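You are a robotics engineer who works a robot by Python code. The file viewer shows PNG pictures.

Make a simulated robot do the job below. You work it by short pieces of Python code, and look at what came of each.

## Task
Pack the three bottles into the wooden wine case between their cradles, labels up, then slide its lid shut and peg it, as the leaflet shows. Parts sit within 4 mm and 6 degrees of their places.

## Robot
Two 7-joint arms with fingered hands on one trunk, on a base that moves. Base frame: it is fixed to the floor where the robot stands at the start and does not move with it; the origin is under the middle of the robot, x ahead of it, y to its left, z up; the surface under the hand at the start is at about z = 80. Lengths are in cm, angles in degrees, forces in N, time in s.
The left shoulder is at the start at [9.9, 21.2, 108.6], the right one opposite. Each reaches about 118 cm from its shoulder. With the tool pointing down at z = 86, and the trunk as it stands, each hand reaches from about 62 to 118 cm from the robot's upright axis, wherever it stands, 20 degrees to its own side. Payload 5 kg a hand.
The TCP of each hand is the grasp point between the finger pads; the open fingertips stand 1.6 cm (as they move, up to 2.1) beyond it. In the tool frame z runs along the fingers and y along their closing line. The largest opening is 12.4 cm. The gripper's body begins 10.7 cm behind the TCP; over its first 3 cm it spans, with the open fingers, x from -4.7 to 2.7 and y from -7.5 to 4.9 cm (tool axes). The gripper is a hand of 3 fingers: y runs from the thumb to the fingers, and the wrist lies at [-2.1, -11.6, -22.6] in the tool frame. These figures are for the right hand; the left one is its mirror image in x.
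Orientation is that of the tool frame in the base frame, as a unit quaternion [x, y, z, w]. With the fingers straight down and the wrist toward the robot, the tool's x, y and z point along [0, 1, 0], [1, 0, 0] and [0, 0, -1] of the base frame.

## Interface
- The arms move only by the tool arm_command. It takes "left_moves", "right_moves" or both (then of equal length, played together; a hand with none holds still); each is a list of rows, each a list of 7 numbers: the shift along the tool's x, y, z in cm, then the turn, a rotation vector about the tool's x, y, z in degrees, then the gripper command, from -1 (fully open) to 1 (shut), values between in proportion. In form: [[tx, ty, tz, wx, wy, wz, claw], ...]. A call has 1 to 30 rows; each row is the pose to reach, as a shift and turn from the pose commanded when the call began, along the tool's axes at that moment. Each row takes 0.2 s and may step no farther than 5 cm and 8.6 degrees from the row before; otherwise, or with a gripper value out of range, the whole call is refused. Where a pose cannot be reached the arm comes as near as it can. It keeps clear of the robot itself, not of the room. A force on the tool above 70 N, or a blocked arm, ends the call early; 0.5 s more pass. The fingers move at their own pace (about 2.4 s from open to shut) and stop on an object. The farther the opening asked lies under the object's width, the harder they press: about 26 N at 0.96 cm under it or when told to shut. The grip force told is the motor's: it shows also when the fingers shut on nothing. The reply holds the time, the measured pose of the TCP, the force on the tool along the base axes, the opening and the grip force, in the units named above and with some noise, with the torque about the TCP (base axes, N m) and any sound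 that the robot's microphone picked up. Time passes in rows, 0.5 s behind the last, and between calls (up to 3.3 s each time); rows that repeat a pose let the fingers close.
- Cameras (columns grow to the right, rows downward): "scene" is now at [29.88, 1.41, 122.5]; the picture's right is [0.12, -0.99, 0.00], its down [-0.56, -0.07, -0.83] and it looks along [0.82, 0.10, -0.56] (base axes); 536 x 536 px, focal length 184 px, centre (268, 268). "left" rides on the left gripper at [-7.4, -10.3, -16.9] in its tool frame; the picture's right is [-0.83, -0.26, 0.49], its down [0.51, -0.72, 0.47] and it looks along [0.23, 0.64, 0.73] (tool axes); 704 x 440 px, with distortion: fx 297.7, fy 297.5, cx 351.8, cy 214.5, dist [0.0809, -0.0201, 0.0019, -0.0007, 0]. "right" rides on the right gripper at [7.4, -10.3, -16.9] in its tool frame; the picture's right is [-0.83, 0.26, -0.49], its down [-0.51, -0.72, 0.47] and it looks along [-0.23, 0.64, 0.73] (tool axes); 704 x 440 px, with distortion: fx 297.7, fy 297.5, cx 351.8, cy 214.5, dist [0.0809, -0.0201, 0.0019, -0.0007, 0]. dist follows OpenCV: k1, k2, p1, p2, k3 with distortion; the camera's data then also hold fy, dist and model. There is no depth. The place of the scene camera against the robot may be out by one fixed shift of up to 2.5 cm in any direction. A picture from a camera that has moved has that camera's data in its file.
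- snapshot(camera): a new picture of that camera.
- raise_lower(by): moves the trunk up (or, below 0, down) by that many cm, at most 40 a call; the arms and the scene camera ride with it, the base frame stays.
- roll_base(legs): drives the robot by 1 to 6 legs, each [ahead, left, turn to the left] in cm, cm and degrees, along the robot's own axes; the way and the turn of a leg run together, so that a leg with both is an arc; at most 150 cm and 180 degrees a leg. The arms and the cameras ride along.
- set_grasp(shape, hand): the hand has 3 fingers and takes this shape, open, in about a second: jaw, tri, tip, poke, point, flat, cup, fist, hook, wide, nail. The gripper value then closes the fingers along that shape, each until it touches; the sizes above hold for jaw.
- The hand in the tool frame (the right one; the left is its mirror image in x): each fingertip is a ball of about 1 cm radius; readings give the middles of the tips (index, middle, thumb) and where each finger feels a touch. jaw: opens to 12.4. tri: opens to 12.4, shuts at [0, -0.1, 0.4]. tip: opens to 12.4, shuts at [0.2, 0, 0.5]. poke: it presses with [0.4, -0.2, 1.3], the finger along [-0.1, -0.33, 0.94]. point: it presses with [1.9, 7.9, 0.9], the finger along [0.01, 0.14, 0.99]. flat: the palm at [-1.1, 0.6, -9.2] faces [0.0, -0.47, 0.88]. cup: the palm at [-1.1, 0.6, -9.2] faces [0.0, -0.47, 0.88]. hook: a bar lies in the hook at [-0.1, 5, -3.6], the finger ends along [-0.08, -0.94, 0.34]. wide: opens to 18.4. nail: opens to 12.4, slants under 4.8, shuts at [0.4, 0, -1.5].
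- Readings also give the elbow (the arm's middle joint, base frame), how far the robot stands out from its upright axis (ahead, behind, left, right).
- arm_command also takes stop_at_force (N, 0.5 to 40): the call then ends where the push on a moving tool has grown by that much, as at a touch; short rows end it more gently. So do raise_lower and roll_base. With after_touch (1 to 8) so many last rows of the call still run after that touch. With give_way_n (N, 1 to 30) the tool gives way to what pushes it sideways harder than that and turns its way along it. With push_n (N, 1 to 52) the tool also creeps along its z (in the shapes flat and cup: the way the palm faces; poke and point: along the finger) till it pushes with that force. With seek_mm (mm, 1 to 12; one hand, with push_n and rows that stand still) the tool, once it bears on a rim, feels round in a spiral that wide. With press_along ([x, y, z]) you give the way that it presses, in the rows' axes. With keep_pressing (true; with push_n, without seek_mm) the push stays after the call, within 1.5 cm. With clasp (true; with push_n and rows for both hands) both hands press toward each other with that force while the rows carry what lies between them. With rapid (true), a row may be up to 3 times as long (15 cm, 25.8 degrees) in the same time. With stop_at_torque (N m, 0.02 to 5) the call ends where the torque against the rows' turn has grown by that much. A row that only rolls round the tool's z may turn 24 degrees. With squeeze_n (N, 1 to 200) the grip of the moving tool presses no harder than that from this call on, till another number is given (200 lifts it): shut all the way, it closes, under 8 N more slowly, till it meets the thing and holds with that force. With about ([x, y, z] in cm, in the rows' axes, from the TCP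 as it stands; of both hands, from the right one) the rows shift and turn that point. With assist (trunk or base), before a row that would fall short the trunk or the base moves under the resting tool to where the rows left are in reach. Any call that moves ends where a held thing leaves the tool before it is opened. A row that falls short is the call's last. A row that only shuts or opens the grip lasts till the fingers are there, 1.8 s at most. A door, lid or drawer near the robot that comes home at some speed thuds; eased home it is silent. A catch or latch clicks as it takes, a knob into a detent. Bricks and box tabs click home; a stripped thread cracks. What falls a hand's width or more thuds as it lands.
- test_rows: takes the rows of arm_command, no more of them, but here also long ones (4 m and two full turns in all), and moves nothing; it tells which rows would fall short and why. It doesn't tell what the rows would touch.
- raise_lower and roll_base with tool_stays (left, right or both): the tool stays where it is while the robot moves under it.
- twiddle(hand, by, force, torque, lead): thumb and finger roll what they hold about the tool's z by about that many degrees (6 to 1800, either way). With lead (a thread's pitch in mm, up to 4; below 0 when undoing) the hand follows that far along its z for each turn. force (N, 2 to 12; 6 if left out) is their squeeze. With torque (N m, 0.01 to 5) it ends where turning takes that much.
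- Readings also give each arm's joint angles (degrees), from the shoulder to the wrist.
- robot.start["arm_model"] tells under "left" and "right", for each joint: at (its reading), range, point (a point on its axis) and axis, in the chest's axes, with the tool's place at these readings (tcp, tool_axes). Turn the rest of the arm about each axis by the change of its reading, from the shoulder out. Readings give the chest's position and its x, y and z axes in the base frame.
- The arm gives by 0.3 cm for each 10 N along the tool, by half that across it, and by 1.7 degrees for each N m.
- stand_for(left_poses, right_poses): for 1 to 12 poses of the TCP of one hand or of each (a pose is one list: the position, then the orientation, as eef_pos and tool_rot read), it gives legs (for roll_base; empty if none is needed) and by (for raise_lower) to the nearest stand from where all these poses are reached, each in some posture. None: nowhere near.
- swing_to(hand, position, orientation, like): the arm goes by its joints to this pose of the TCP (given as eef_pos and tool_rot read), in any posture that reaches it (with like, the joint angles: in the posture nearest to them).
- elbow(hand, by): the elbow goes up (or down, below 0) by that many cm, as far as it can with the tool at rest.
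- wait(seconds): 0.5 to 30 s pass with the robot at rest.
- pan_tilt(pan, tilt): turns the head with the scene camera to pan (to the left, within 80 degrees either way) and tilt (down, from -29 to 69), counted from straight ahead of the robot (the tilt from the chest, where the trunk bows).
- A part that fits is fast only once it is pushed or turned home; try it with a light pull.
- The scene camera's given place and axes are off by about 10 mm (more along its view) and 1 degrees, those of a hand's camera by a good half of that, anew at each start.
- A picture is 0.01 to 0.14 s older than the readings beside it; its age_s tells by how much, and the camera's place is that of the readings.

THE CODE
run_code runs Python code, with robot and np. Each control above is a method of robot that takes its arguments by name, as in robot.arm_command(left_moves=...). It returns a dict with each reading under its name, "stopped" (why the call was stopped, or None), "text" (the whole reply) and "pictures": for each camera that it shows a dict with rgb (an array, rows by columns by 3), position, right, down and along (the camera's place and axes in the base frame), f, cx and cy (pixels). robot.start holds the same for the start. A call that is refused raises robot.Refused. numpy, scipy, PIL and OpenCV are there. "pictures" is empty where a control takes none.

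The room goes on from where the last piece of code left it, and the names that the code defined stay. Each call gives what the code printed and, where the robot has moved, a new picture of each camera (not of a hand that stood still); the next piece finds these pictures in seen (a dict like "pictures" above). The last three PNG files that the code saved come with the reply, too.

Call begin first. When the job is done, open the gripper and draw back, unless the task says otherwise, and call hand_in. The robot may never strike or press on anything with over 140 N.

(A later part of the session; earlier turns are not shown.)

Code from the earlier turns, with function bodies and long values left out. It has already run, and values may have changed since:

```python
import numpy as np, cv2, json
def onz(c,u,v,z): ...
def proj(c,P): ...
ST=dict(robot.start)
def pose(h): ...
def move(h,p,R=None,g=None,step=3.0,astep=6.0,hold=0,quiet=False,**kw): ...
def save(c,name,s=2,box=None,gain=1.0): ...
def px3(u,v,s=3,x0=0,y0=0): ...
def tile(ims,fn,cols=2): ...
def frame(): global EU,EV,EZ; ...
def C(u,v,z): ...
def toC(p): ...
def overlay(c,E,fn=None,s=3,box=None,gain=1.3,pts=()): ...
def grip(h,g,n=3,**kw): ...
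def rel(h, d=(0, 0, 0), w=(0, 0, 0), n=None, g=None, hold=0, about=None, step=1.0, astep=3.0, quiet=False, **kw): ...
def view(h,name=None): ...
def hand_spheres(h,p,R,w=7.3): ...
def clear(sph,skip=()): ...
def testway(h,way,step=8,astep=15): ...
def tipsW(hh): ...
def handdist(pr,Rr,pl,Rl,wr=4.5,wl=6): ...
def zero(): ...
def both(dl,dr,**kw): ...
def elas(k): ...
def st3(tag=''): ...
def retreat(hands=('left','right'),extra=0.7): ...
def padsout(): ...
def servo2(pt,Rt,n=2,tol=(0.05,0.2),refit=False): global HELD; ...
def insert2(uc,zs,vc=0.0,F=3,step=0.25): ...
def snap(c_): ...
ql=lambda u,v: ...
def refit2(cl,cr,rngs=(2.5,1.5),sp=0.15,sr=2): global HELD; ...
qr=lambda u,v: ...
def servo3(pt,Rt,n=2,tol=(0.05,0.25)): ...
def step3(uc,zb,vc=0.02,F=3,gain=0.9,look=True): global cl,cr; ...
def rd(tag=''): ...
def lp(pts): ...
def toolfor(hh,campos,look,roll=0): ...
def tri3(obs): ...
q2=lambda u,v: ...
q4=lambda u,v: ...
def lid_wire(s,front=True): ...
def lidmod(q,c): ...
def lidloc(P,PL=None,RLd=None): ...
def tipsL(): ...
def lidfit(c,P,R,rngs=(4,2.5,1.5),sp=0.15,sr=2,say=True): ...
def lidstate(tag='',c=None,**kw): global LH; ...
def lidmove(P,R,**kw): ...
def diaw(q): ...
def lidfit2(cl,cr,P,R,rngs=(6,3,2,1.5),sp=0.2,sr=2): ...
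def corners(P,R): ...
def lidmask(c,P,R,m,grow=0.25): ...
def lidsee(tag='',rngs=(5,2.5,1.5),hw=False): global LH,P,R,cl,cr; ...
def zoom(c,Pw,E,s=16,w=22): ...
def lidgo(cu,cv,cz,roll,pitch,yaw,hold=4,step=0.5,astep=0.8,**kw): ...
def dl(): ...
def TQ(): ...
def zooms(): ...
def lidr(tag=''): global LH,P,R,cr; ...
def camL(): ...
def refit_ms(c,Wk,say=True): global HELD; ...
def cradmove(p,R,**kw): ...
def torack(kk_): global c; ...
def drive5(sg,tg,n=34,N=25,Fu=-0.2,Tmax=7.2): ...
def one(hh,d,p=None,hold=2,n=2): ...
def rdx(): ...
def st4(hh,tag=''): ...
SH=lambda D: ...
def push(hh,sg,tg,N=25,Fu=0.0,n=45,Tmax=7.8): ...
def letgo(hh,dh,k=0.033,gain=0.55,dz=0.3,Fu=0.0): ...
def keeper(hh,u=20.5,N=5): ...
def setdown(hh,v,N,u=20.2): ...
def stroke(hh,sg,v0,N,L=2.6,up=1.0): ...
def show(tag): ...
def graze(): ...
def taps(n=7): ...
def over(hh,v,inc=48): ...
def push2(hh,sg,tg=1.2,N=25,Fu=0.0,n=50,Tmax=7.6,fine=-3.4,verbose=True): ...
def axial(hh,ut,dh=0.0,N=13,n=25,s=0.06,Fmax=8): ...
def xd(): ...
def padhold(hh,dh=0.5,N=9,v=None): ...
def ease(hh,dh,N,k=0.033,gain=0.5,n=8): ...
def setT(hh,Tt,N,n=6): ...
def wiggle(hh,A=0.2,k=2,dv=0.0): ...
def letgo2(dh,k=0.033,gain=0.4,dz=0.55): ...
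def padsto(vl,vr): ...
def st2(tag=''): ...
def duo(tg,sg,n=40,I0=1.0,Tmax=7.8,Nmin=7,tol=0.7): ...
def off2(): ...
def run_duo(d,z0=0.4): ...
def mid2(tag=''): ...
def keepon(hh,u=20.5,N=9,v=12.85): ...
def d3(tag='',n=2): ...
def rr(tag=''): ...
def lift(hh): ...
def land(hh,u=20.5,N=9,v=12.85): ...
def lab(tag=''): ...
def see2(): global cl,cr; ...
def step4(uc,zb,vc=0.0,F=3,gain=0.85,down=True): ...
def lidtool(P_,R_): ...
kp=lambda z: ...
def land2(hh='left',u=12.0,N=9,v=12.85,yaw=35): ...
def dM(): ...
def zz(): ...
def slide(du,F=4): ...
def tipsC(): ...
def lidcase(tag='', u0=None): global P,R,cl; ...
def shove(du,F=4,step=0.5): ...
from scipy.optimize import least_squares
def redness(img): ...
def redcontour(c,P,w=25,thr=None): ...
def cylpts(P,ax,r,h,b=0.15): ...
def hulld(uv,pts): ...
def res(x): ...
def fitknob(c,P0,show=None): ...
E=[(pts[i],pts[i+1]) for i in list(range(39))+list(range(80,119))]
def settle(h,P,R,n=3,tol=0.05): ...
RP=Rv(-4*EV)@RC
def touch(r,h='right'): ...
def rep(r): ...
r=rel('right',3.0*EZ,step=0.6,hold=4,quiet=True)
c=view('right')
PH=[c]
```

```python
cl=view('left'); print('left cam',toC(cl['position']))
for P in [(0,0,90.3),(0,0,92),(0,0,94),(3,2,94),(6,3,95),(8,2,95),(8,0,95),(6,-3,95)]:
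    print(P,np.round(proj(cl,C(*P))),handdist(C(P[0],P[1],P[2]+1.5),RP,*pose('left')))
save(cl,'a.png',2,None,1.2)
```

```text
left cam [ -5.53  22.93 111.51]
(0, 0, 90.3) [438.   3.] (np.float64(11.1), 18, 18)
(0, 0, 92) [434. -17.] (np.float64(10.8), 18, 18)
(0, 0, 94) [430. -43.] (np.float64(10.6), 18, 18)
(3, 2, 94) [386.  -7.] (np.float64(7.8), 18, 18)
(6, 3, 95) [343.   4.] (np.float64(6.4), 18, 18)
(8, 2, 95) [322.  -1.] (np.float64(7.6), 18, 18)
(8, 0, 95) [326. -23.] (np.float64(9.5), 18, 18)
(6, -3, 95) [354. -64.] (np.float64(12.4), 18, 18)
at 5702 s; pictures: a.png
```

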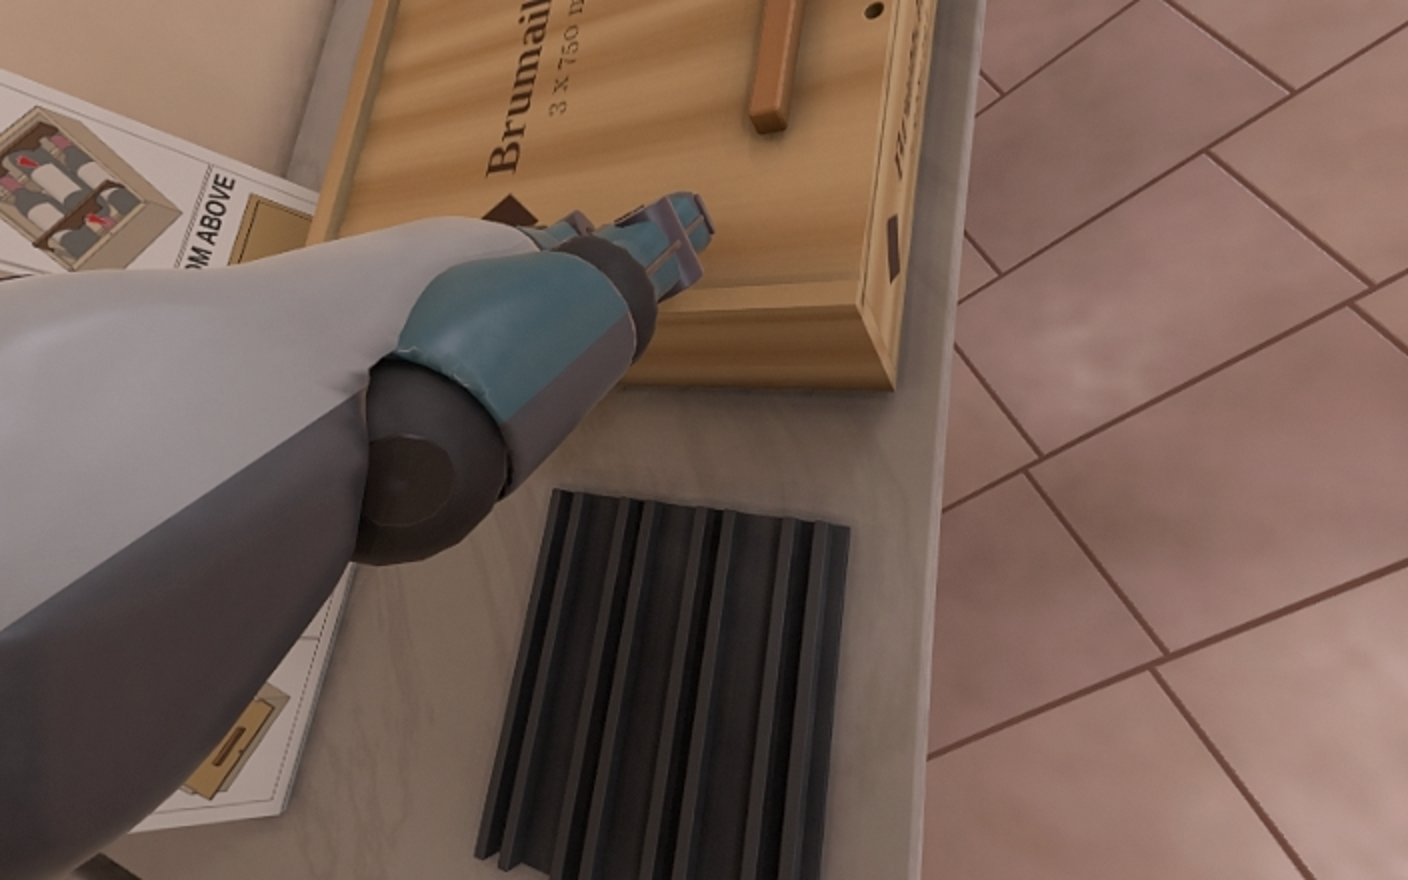

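```python
for P in [(-8,0,86),(-8,1,87),(-8,2,88),(-9,2,87),(-9,3,87),(-10,3,86),(-10,4,86),(9,2,95)]:
    p=C(*P)
    sp=hand_spheres('right',p,RP,1.0)
    print(P,'knob',np.round(proj(cl,p-0.8*EZ)),'tip',np.round(proj(cl,p-3.6*EZ)),handdist(p,RP,*pose('left'),wr=1.0),clear(sp))
testway('right',[(C(0,-21,97),RP),(C(-9,-10,97),RP),(C(-9,-5,87),RP),(C(-9,2,87),RP)])
```

```text
(-8, 0, 86) knob [544.  28.] tip [539.  52.] (np.float64(16.5), 14, 7) (np.float64(1.21), 'caseF', 11)
(-8, 1, 87) knob [545.  29.] tip [540.  54.] (np.float64(15.6), 14, 14) (np.float64(1.45), 'caseF', 11)
(-8, 2, 88) knob [547.  30.] tip [541.  56.] (np.float64(14.6), 14, 14) (np.float64(2.0), 'caseF', 11)
(-9, 2, 87) knob [560.  37.] tip [553.  62.] (np.float64(15.5), 14, 14) (np.float64(2.39), 'caseF', 11)
(-9, 3, 87) knob [559.  48.] tip [553.  72.] (np.float64(14.8), 14, 14) (np.float64(2.39), 'caseF', 11)
(-10, 3, 86) knob [572.  55.] tip [564.  77.] (np.float64(15.6), 14, 7) (np.float64(3.21), 'caseF', 11)
(-10, 4, 86) knob [572.  66.] tip [564.  87.] (np.float64(14.9), 14, 7) (np.float64(3.21), 'caseF', 11)
(9, 2, 95) knob [317.  11.] tip [333.  37.] (np.float64(7.8), 18, 18) (np.float64(6.36), 'b3', 5)
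6 rows: every row is in reach
right fingertips at the last pose, as now bent (base frame): [[45.8, 12.2, 86.7], [46.2, 9.8, 86.7], [43.6, 10.6, 86.7]]
at 5702 s; pictures: scene
```

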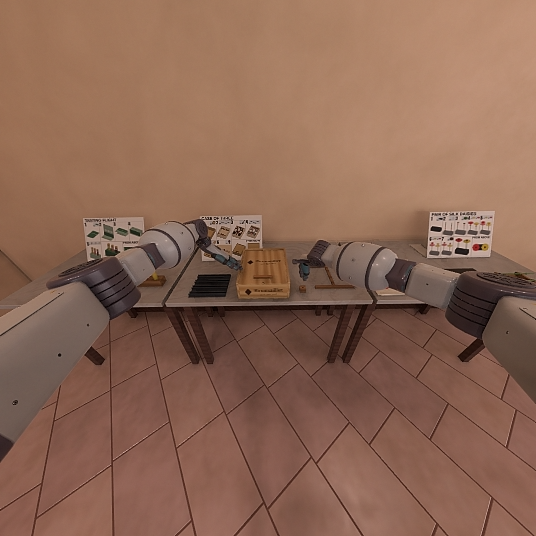

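```python
r=move('right',C(5,-21,98.5),RP,step=1.5,quiet=True); rep(r)
r=move('right',C(9,2.5,98.5),RP,step=1.5,hold=2,quiet=True); rep(r)
r=move('right',C(9,2.5,95.4),RP,step=0.6,hold=4,stop_at_force=3,quiet=True); rep(r)
c=view('right'); cl=view('left'); pk=pose('right'); PH.append(c)
print(handdist(*pk,*pose('left')), ST['left_force'])
P=pk[0]-2*EZ
u_,v_=np.round(proj(cl,P)).astype(int); print(u_,v_)
overlay(cl,[],'a.png',12,(u_-45,0,u_+45,70),1.4)
overlay(c,[],'b.png',12,(310,245,400,315),1.4)
```

```text
None open 0.54 gf 8.8 ['right_touch: [[0.76, 0.68, 0.42], [-0.62, 0.77, 0.58], [0.01, -0.56, 0.32]]'] F [0.03, -0.17, 0.14] TCP [  4.96 -20.82  98.68]
None open 0.57 gf 9.0 ['right_touch: [[0.67, 0.74, 0.54], [-0.75, 0.73, 0.4], [0.02, -0.48, 0.41]]'] F [0.04, 0.33, 0.01] TCP [ 9.18  2.47 98.38]
None open 0.56 gf 9.3 ['right_touch: [[0.56, 0.67, 0.46], [-0.64, 0.75, 0.43], [0.02, -0.28, 0.38]]'] F [0.02, 0.03, -0.21] TCP [ 9.07  2.63 95.31]
(np.float64(7.0), 18, 18) [0.2, -0.5, 9.1]
323 29
at 5710 s; pictures: scene, right, a.png, b.png
```

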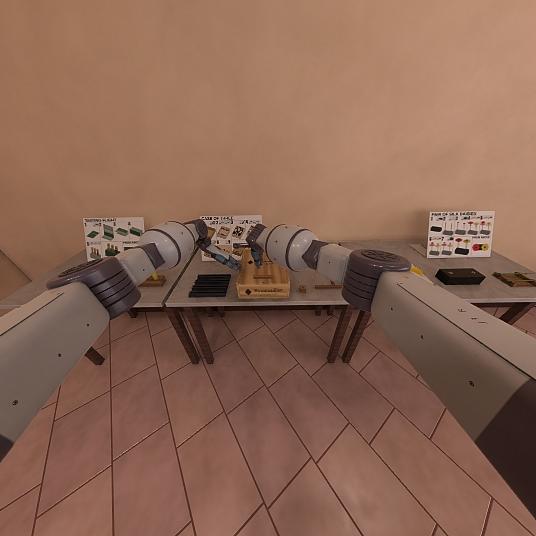

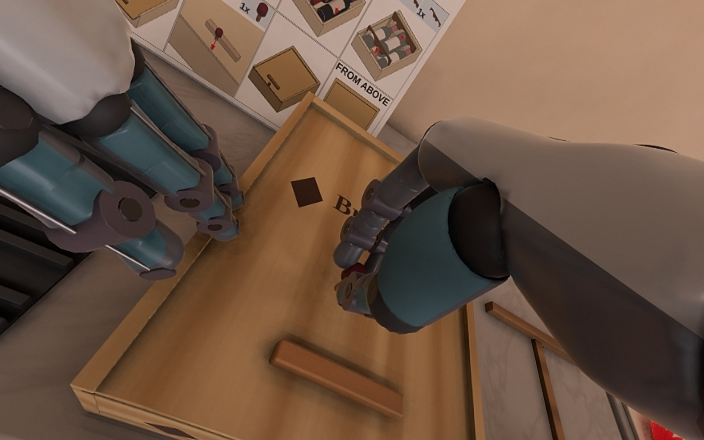

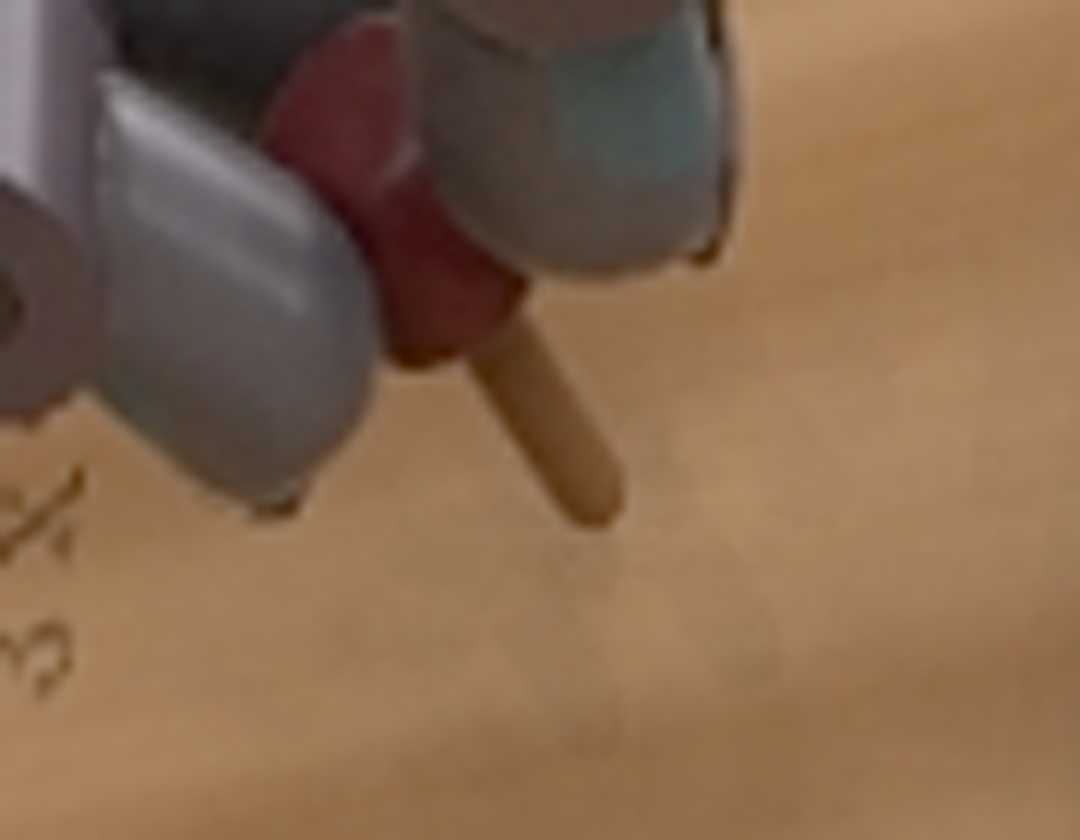

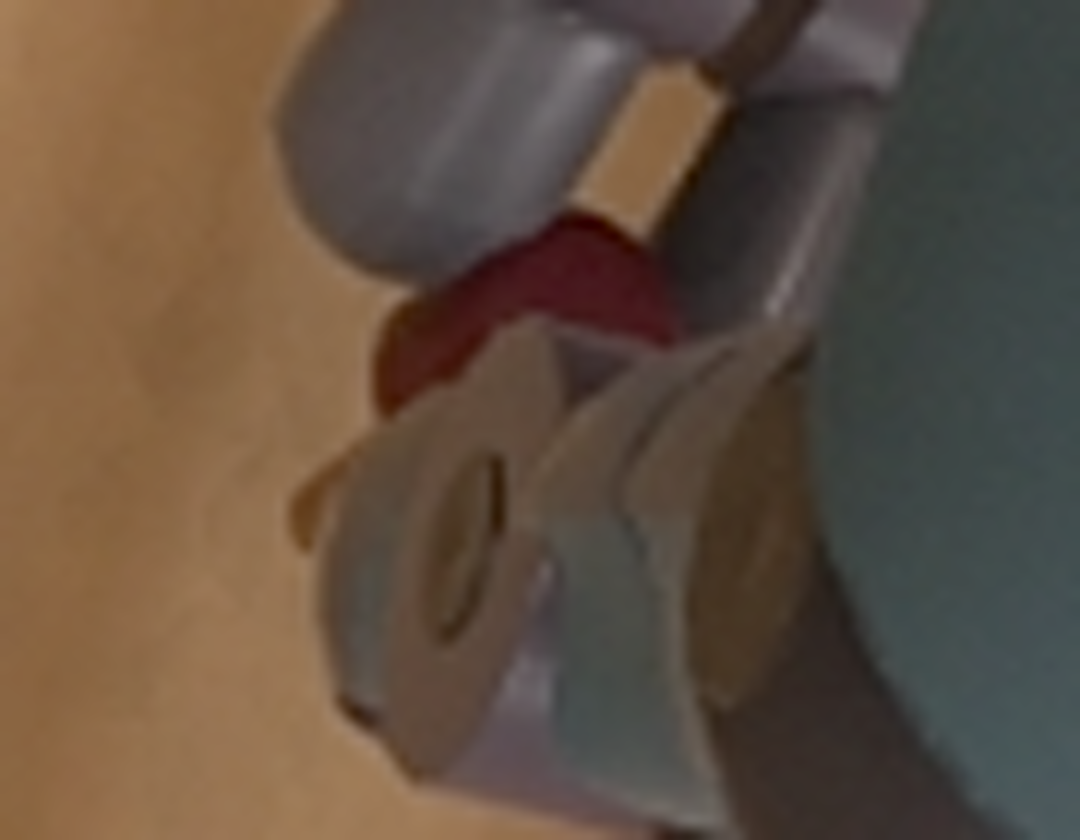

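```python
Lk=[px3(*q,12,278,0) for q in [(262,135),(285,85),(320,40),(370,15),(395,362),(430,367),(470,352),(515,310),(527,285)]]
Ls=[px3(*q,12,278,0) for q in [(470,362),(520,440),(570,515),(525,315),(575,395),(622,468),(600,528),(622,500)]]
Rk_=[px3(*q,12,310,245) for q in [(375,370),(385,330),(410,300),(470,265),(560,213),(590,213),(640,245),(665,290),(680,335)]]
Rs_=[px3(*q,12,310,245) for q in [(345,457),(310,485),(292,515),(300,548)]]
def shaftpts(P,ax,r,L,b=0.25,rb=0.15):
    a=np.linspace(0,2*np.pi,24,endpoint=False); e1=np.cross(ax,[1,0.1,0.02]); e1/=np.linalg.norm(e1); e2=np.cross(ax,e1)
    ring=np.outer(np.cos(a),e1)+np.outer(np.sin(a),e2)
    return np.vstack([P+ring*r,P+ring*r-ax*(L-b),P+ring*rb-ax*L])
def pegm(x,p,R):
    top=p+R@x[:3]; ax=-(R@np.array([np.tan(np.radians(x[3])),np.tan(np.radians(x[4])),1])); ax/=np.linalg.norm(ax)
    return top,ax
def resp(x):
    top,ax=pegm(x,*pk); K=cylpts(top,ax,0.75,1.5); S=shaftpts(top-1.5*ax,ax,x[6],x[5])
    return np.r_[hulld(proj(cl,K)+x[7:9],np.array(Lk)),hulld(proj(cl,S)+x[7:9],np.array(Ls)),hulld(proj(c,K),np.array(Rk_)),hulld(proj(c,S),np.array(Rs_)),
                 (x[:3]-[-0.02,0.25,0.13])/0.08*0.3,x[7:9]/2*0.3]
f=least_squares(resp,[0,0.25,0.13,0,-4,2.2,0.3,0,0]); print(np.round(f.x,2),np.round(f.fun,1)); PX=f.x
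print('sd',np.round(np.sqrt(np.diag(np.linalg.inv(f.jac.T@f.jac)))*0.35,2))
top,ax=pegm(PX,*pk); print('axis in case frame',np.degrees([ax@EU,ax@EV]),'tip',toC(top-ax*(1.5+PX[5])),'top',toC(top))
print('tip in tool',pk[1].T@(top-ax*(1.5+PX[5])-pk[0]), 'down in tool',pk[1].T@-EZ)
```

```text
[-0.07  0.21  0.06 -0.41 -3.52  2.13  0.26 -2.15 -1.56] [ 0.5  0.1  0.3  0.3  0.2  0.5  0.2  0.1 -0.1 -0.2 -0.2 -0.  -0.1 -0.   0.3  0.1  0.1 -0.   0.1  0.2 -0.8 -0.3  0.3  0.3 -0.3 -0.5  0.1  0.1  0.1
 -0.3 -0.2 -0.2 -0.3 -0.3 -0.2]
sd [0.03 0.05 0.06 1.01 1.01 0.07 0.01 0.2  0.53]
axis in case frame [-0.27  0.76] tip [ 9.29  2.51 91.64] top [ 9.28  2.56 95.27]
tip in tool [-0.09 -0.02  3.68] down in tool [ 0.01 -0.07  1.  ]
at 5710 s; pictures: none, as the robot has not moved
```

```python
TIP=np.array([-0.09,-0.02,3.68])
def tipC(): p,R=pose('right'); return toC(p+R@TIP)
def tcp_for(u,v,z,R=None): R=RP if R is None else R; return C(u,v,z)-R@TIP
r=move('right',C(8,1.5,98),RP,step=1.0,quiet=True)
r=move('right',tcp_for(-0.07,0,94.3),RP,step=1.2,hold=2,quiet=True)
def holefit(c,z=90.33,P0=None,w=10):
    P0=C(-0.07,0,z) if P0 is None else P0
    u_,v_=np.round(proj(c,P0)).astype(int); x0,y0=u_-w,v_-w; S=8
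    sub=cv2.resize(c['rgb'][y0:v_+w+1,x0:u_+w+1].astype(np.float32),None,fx=S,fy=S,interpolation=cv2.INTER_CUBIC)[...,0]
    bg=np.percentile(sub,70); lo=np.percentile(sub,4); m=(sub<lo+0.6*(bg-lo)).astype(np.uint8)
    cs,_=cv2.findContours(m,cv2.RETR_EXTERNAL,cv2.CHAIN_APPROX_NONE)
    cn=min([k for k in cs if cv2.contourArea(k)>300],key=lambda k:np.linalg.norm(k[:,0].mean(0)-S*(w+.5)))[:,0]
    uv=(cn+0.5)/S-0.5+[x0,y0]; Q=np.array([toC(onz(c,*q,z))[:2] for q in uv[::3]])
    g=least_squares(lambda x:np.hypot(*(Q-x[:2]).T)-x[2],[*Q.mean(0),0.35],loss='soft_l1',f_scale=0.02); return g.x,np.std(g.fun)
ims=[]
for z in (93.5,92.0):
    r=move('right',tcp_for(-0.07,0,z),RP,step=0.6,hold=4,quiet=True); 
    c=view('right'); hf=holefit(c); print(np.round(tipC(),2),hf)
    a=np.linspace(0,2*np.pi,17); Eh=[(C(hf[0][0]+hf[0][2]*np.cos(a[i]),hf[0][1]+hf[0][2]*np.sin(a[i]),90.33),C(hf[0][0]+hf[0][2]*np.cos(a[i+1]),hf[0][1]+hf[0][2]*np.sin(a[i+1]),90.33)) for i in range(16)]
    t=tipC(); ims.append(overlay(c,Eh+[(C(*t),C(t[0],t[1],90.33))],None,9,(295,255,375,335),1.4))
tile(ims,'a.png'); rep(r)
```

```text
[-0.03  0.15 93.49] (array([0.02, 0.04, 0.39]), np.float64(0.006208370626422153))
[-0.02 -0.14 91.95] (array([-0.02, -0.03,  0.39]), np.float64(0.008190454197611795))
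None open 0.42 gf 7.7 ['right_touch: [[0.56, 0.72, 0.56], [-0.68, 0.69, 0.4], [-0.04, -0.41, 0.34]]'] F [-0.21, 0.16, -0.15] TCP [-0.27 -0.05 95.62]
at 5717 s; pictures: scene, right, a.png
```

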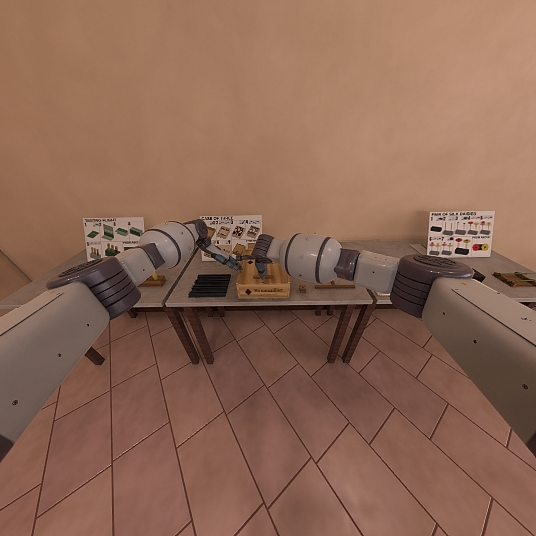

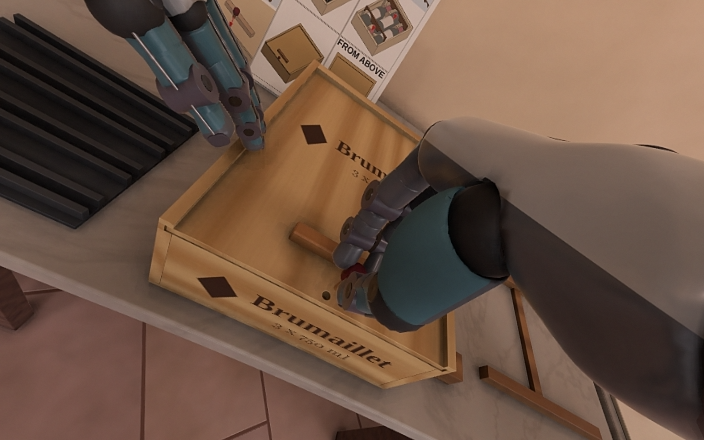

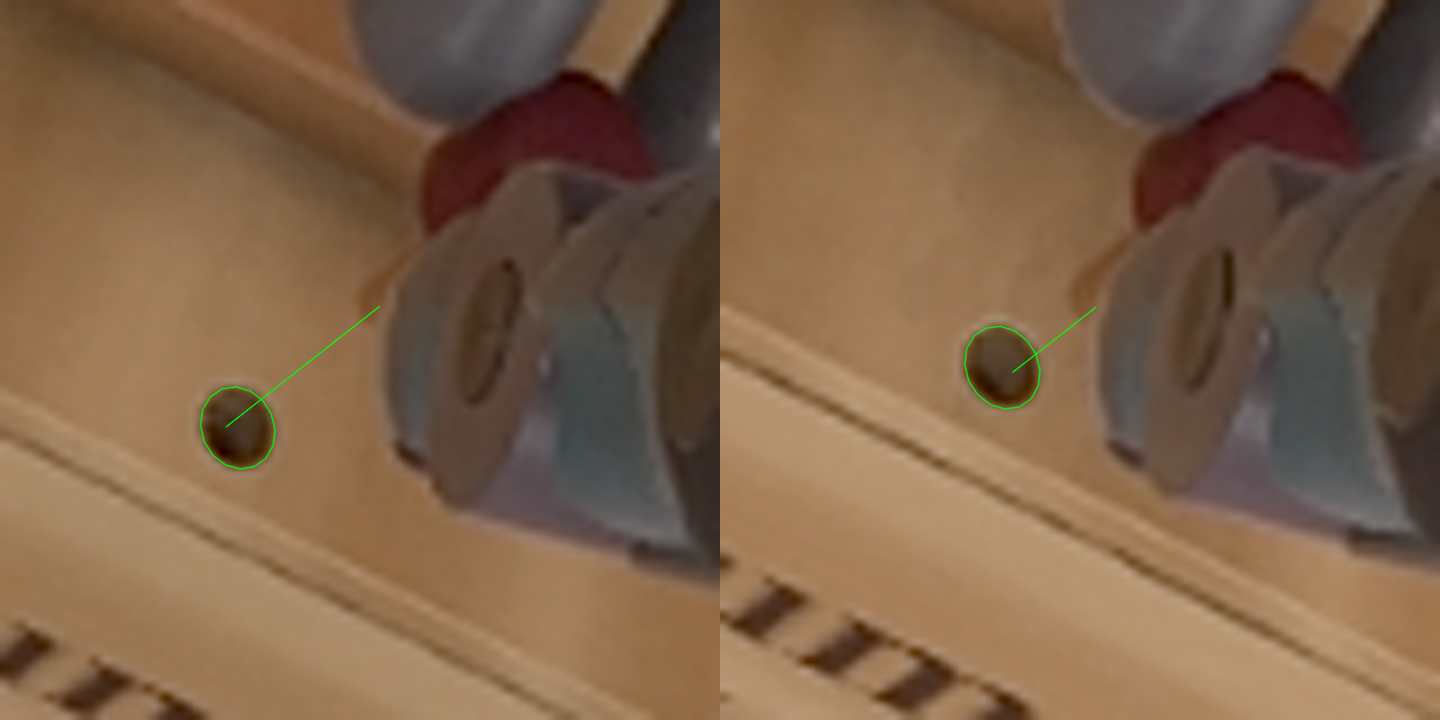

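```python
r=move('right',tcp_for(0,0,90.75),RP,step=0.4,hold=4,quiet=True); print(np.round(tipC(),2)); rep(r)
r=grip('right',1.0,2); t=tipC(); print(np.round(t,2))
c=view('right'); cl=view('left')
ims=[overlay(c,[(C(*t),C(t[0],t[1],90.33))],None,12,(305,260,365,320),1.4),overlay(cl,[],None,12,(408,0,468,60),1.4)]
tile(ims,'a.png'); print(holefit(c))
```

```text
[-0.21 -0.01 90.8 ]
None open 0.42 gf 7.7 ['right_touch: [[0.57, 0.67, 0.49], [-0.64, 0.7, 0.53], [0.05, -0.39, 0.42]]'] F [-0.04, 0.17, -0.34] TCP [-0.43  0.1  94.47]
[-0.2  0.  90.8]
(array([ 0.13, -0.51,  0.68]), np.float64(0.20251968775845505))
at 5719 s; pictures: scene, right, a.png
```

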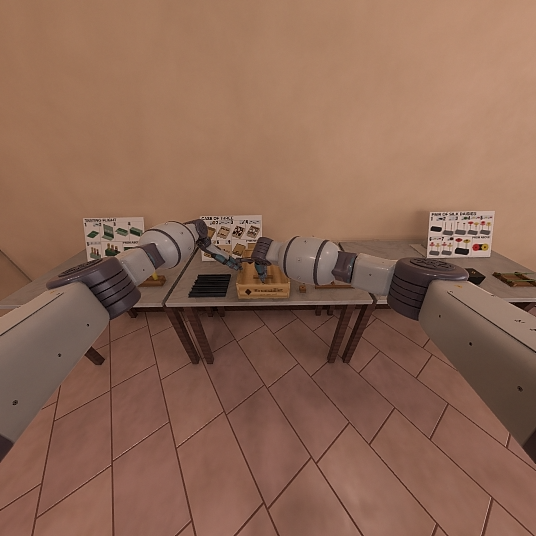

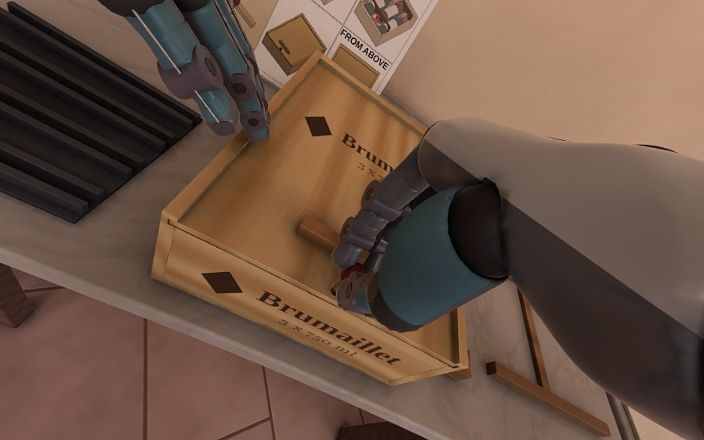

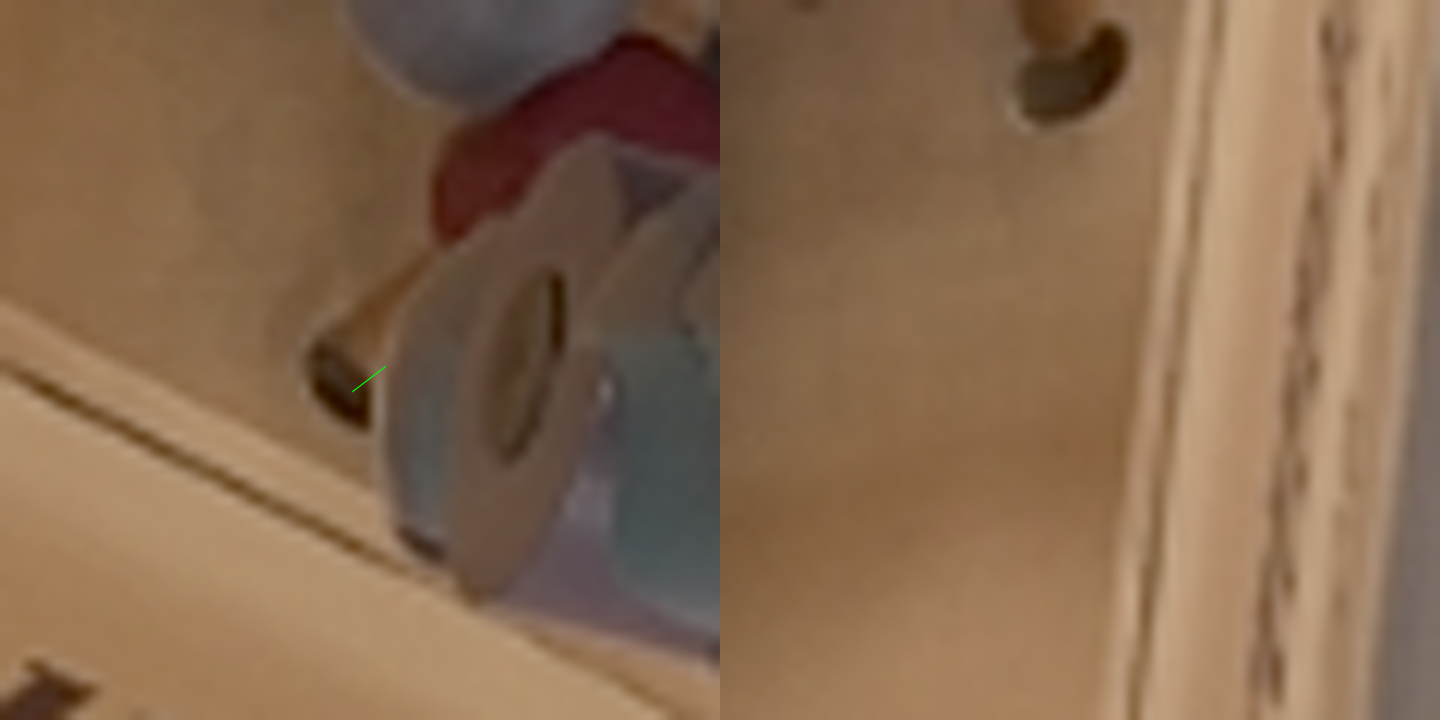

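```python
r=rel('right',0.05*EU-0.08*EV,hold=2,quiet=True); print(np.round(tipC(),2))
r=rel('right',-0.85*EZ,step=0.12,hold=3,quiet=True,stop_at_force=3); print(np.round(tipC(),2)); rep(r); print(ST['right_force'])
c=view('right'); cl=view('left'); t=tipC()
ims=[overlay(c,[],None,12,(305,260,365,320),1.4),overlay(cl,[],None,12,(408,0,468,60),1.4)]
tile(ims,'a.png')
```

```text
[-0.11 -0.08 90.8 ]
[-0.12 -0.04 90.07]
None open 0.64 gf 8.8 ['right_touch: [[0.74, 0.77, 0.45], [-0.56, 0.71, 0.54], [0.05, -0.43, 0.42]]'] F [-0.14, 0.16, -0.13] TCP [-0.35  0.07 93.74]
[0.1, -0.5, 0.1]
at 5722 s; pictures: scene, right, a.png
```

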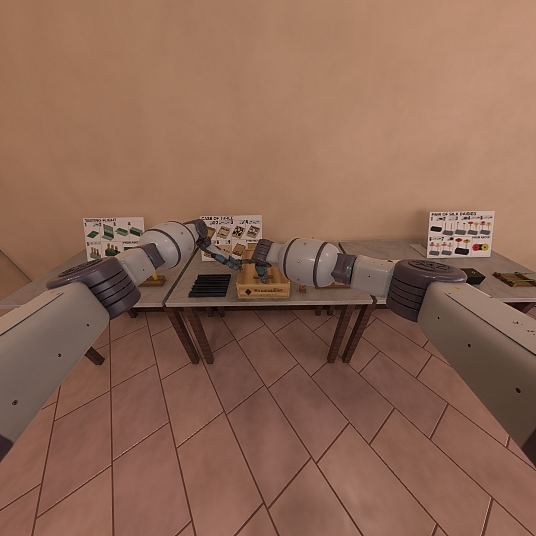

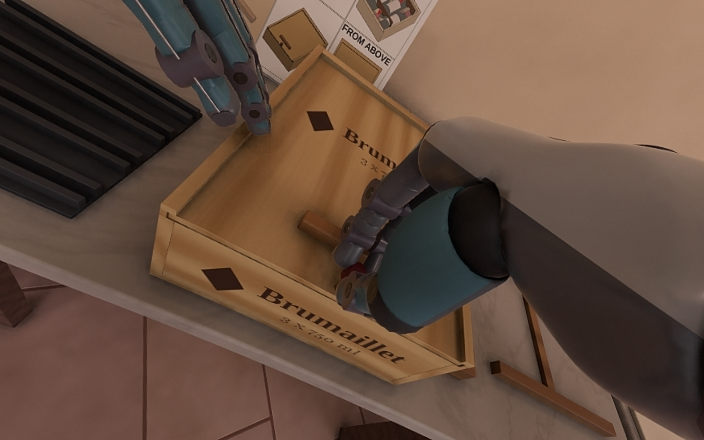

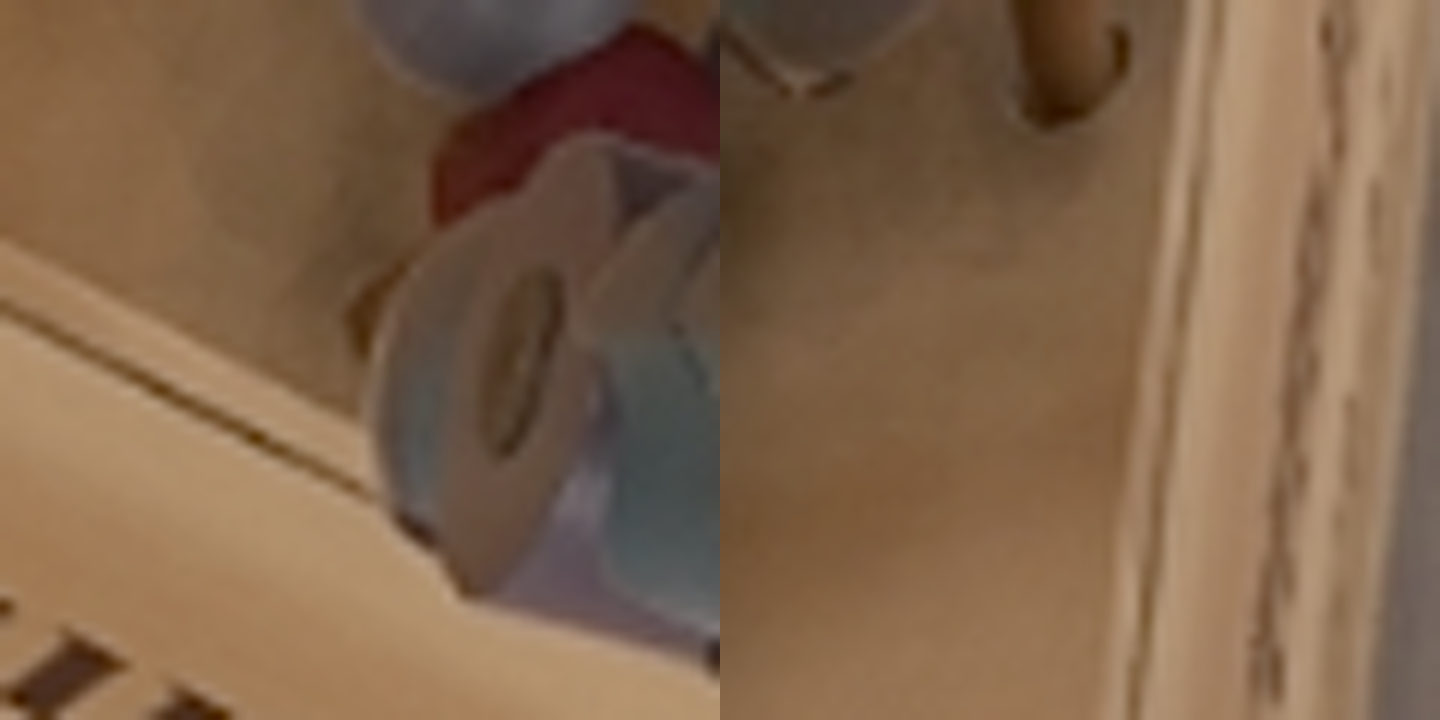

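```python
r=rel('right',-1.1*EZ,step=0.12,hold=3,quiet=True,stop_at_force=4); print(np.round(tipC(),2)); rep(r); print(ST['right_force'],ST['left_force'],[l for l in r['text'].split('\n') if 'sound' in l or 'heard' in l])
c=view('right'); cl=view('left'); t=tipC()
ims=[overlay(c,[],None,12,(305,250,365,310),1.4),overlay(cl,[],None,12,(408,0,468,60),1.4)]
tile(ims,'a.png')
```

```text
[-0.18 -0.03 89.52]
stopped in row 7 (right hand): the force on the tool changed by as much as was asked; the commanded pose now lies on the row's line, as far along as the tool got open 0.56 gf 9.0 ['right_touch: [[0.53, 0.91, 0.37], [-0.61, 0.68, 1.07], [-0.02, -0.44, 0.38]]'] F [-0.14, 0.16, -0.13] TCP [-0.41  0.08 93.19]
[-0.5, -1.8, -0.6] [-0.3, 0.5, 9.5] []
at 5724 s; pictures: scene, right, a.png
```

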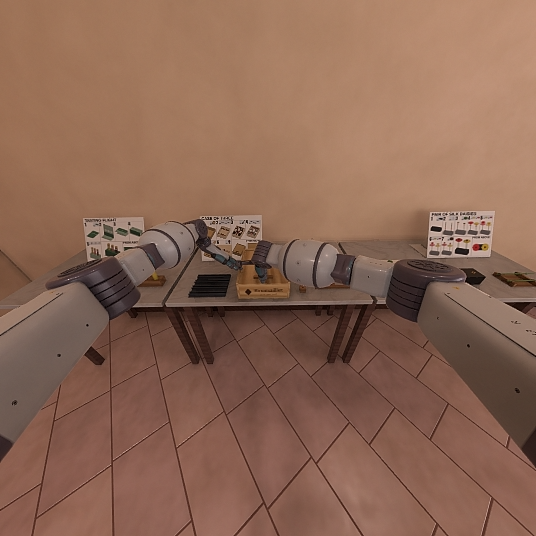

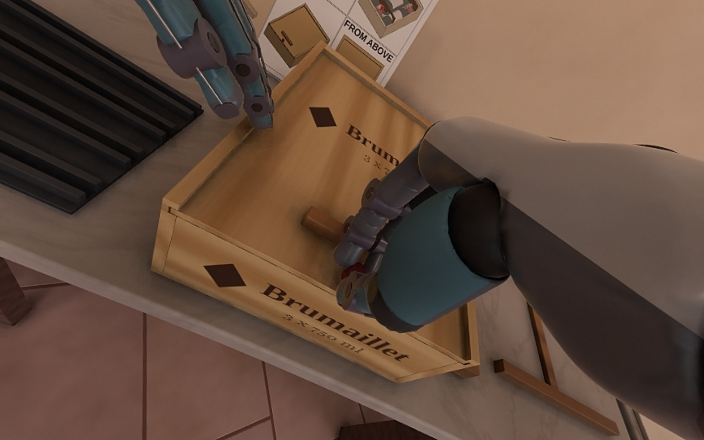

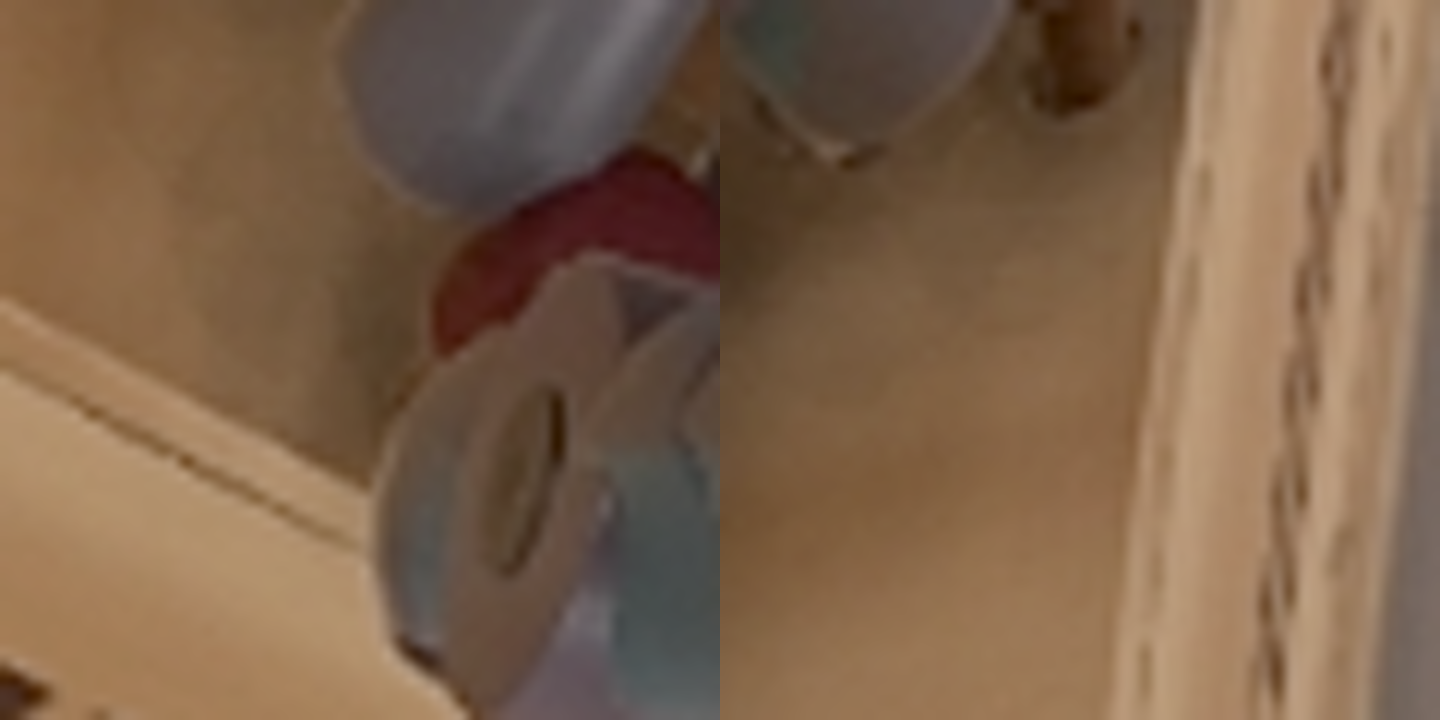

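```python
def FCr(): f=np.array(ST['right_mean force']); return np.round([f@EU,f@EV,f[2]],2)
r=grip('right',1.0,6); rep(r); print(FCr(),ST['right_ft_torque'],np.round(tipC(),2),ST['left_mean force'],ST['left_eef_pos'])
r=rel('right',-0.2*EZ,step=0.07,hold=5,quiet=True,stop_at_force=6); rep(r); print(FCr(),ST['right_force'],ST['right_ft_torque'],np.round(tipC(),2))
```

```text
None open 0.56 gf 8.9 ['right_touch: [[0.61, 0.85, 0.36], [-0.62, 0.73, 0.91], [-0.03, -0.39, 0.34]]'] F [-0.3, -1.97, -1.3] TCP [-0.38  0.08 93.2 ]
[-0.58 -1.91 -1.3 ] [-0.07, 0.0, -0.01] [-0.15 -0.03 89.53] [0.29, 0.05, 8.93] [53.99, 33.23, 93.16]
None open 0.57 gf 9.0 ['right_touch: [[0.61, 0.67, 0.59], [-0.71, 0.72, 0.62], [-0.06, -0.42, 0.39]]'] F [0.08, 0.06, 2.45] TCP [-0.41  0.06 93.03]
[0.09 0.05 2.45] [0.2, 0.5, 2.0] [0.0, -0.02, 0.01] [-0.19 -0.05 89.36]
at 5728 s; pictures: scene
```

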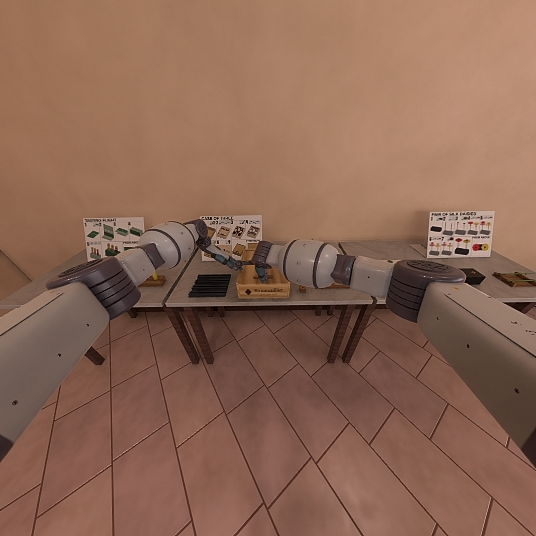

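```python
for i in range(4):
    r=rel('right',-0.27*EZ,step=0.07,hold=4,quiet=True,stop_at_force=7); r2=grip('right',1.0,3)
    print(r['stopped'] and r['stopped'][:40],FCr(),np.round(tipC(),2),touch(r2),ST['right_opening'],[l for l in r['text'].split('\n') if 'sound' in l.lower() or 'hear' in l.lower()])
    f=FCr()
    if f[2]>8 or np.hypot(f[0],f[1])>4: break
c=view('right'); cl=view('left'); t=tipC()
ims=[overlay(c,[],None,12,(305,250,365,310),1.4),overlay(cl,[],None,12,(408,0,468,60),1.4)]
tile(ims,'a.png')
```

```text
None [-0.05  0.17  2.53] [-0.11 -0.08 89.2 ] ['right_touch: [[0.59, 0.7, 0.51], [-0.76, 0.65, 0.5], [0.02, -0.36, 0.45]]'] 0.57 []
None [0.09 0.01 3.38] [-0.1  -0.1  88.96] ['right_touch: [[0.54, 0.75, 0.48], [-0.68, 0.68, 0.44], [-0.12, -0.42, 0.39]]'] 0.67 []
None [ 1.04 -0.33  4.98] [-0.14  0.01 88.71] ['right_touch: [[0.58, 0.69, 0.51], [-0.73, 0.63, 0.59], [-0.09, -0.39, 0.38]]'] 0.67 []
None [-1.06 -0.2   7.81] [ 0.08 -0.05 88.58] ['right_touch: [[0.56, 0.78, 0.42], [-0.68, 0.7, 0.58], [-0.03, -0.48, 0.38]]'] 0.7 []
at 5739 s; pictures: scene, right, a.png
```

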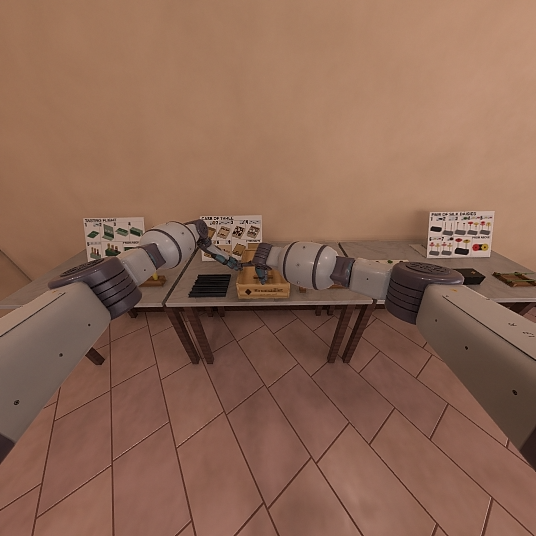

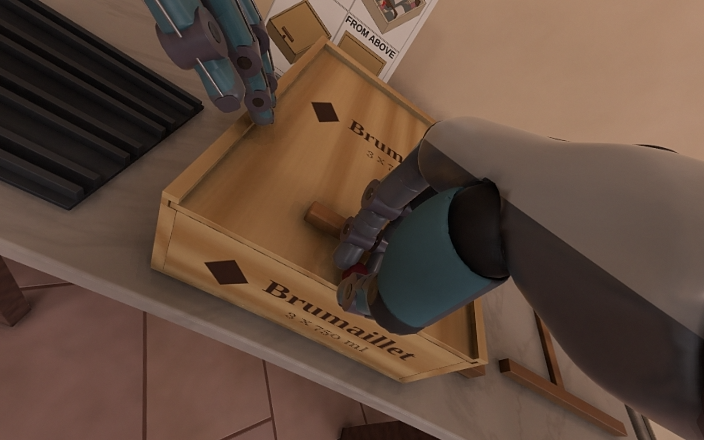

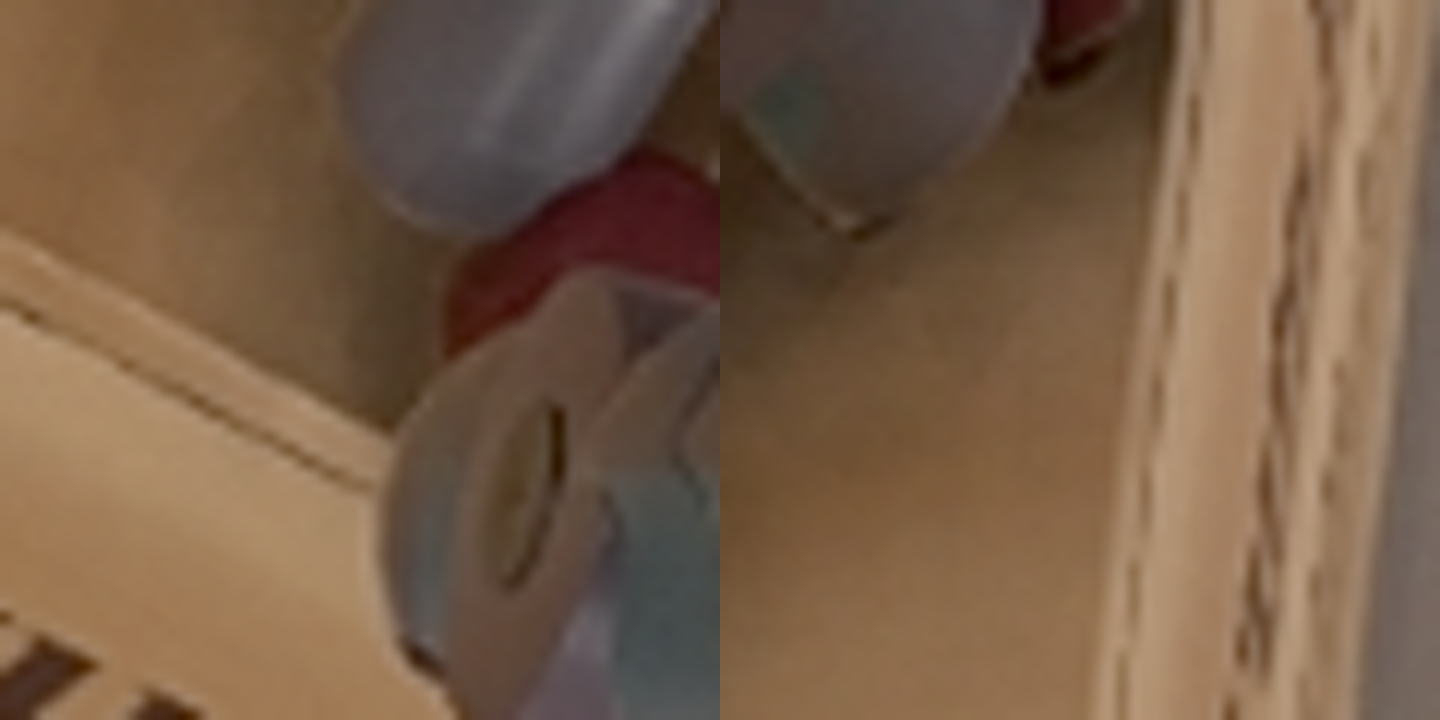

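```python
r=grip('right',1.0,5,squeeze_n=14); print(ST['right_grip_force'],FCr(),np.round(tipC(),2),touch(r))
for i in range(5):
    r=rel('right',-0.18*EZ,step=0.06,hold=4,quiet=True,stop_at_force=8); r2=grip('right',1.0,3)
    print(r['stopped'] and r['stopped'][:40],FCr(),np.round(tipC(),2),touch(r2),ST['right_opening'],[l for l in (r['text']+'\n'+r2['text']).split('\n') if 'sound' in l.lower() or 'hear' in l.lower()])
    f=FCr()
    if f[2]>14 or np.hypot(f[0],f[1])>5: break
c=view('right'); cl=view('left'); t=tipC()
ims=[overlay(c,[],None,12,(305,250,365,310),1.4),overlay(cl,[],None,12,(408,0,468,60),1.4)]
tile(ims,'a.png')
```

```text
13.5 [ 0.13 -0.5   7.9 ] [ 0.09 -0.1  88.58] ['right_touch: [[0.54, 0.65, 0.53], [-0.64, 0.79, 0.67], [0.04, -0.35, 0.38]]']
None [-0.63 -0.77  9.1 ] [-0.08  0.01 88.62] ['right_touch: [[0.62, 0.71, 0.42], [-0.73, 0.66, 0.56], [-0.12, -0.42, 0.44]]'] 0.54 []
None [-0.3   0.3   7.84] [-0.04 -0.11 88.43] ['right_touch: [[0.6, 0.69, 0.54], [-0.67, 0.72, 0.51], [-0.04, -0.38, 0.39]]'] 0.51 []
None [-0.53  0.26  8.59] [-0.06 -0.04 88.1 ] ['right_touch: [[0.71, 0.71, 0.59], [-0.68, 0.71, 0.62], [-0.13, -0.4, 0.47]]'] 0.5 ['heard: snap']
None [-0.48 -1.49 11.92] [-0.05 -0.06 88.06] ['right_touch: [[0.74, 0.84, 0.61], [-0.69, 0.74, 0.48], [0.02, -0.38, 0.46]]'] 0.58 []
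None [-1.98 -0.42 13.67] [-0.05 -0.04 88.06] ['right_touch: [[0.8, 0.89, 0.76], [-0.67, 0.71, 0.51], [0.02, -0.35, 0.39]]'] 0.59 []
at 5752 s; pictures: scene, right, a.png
```

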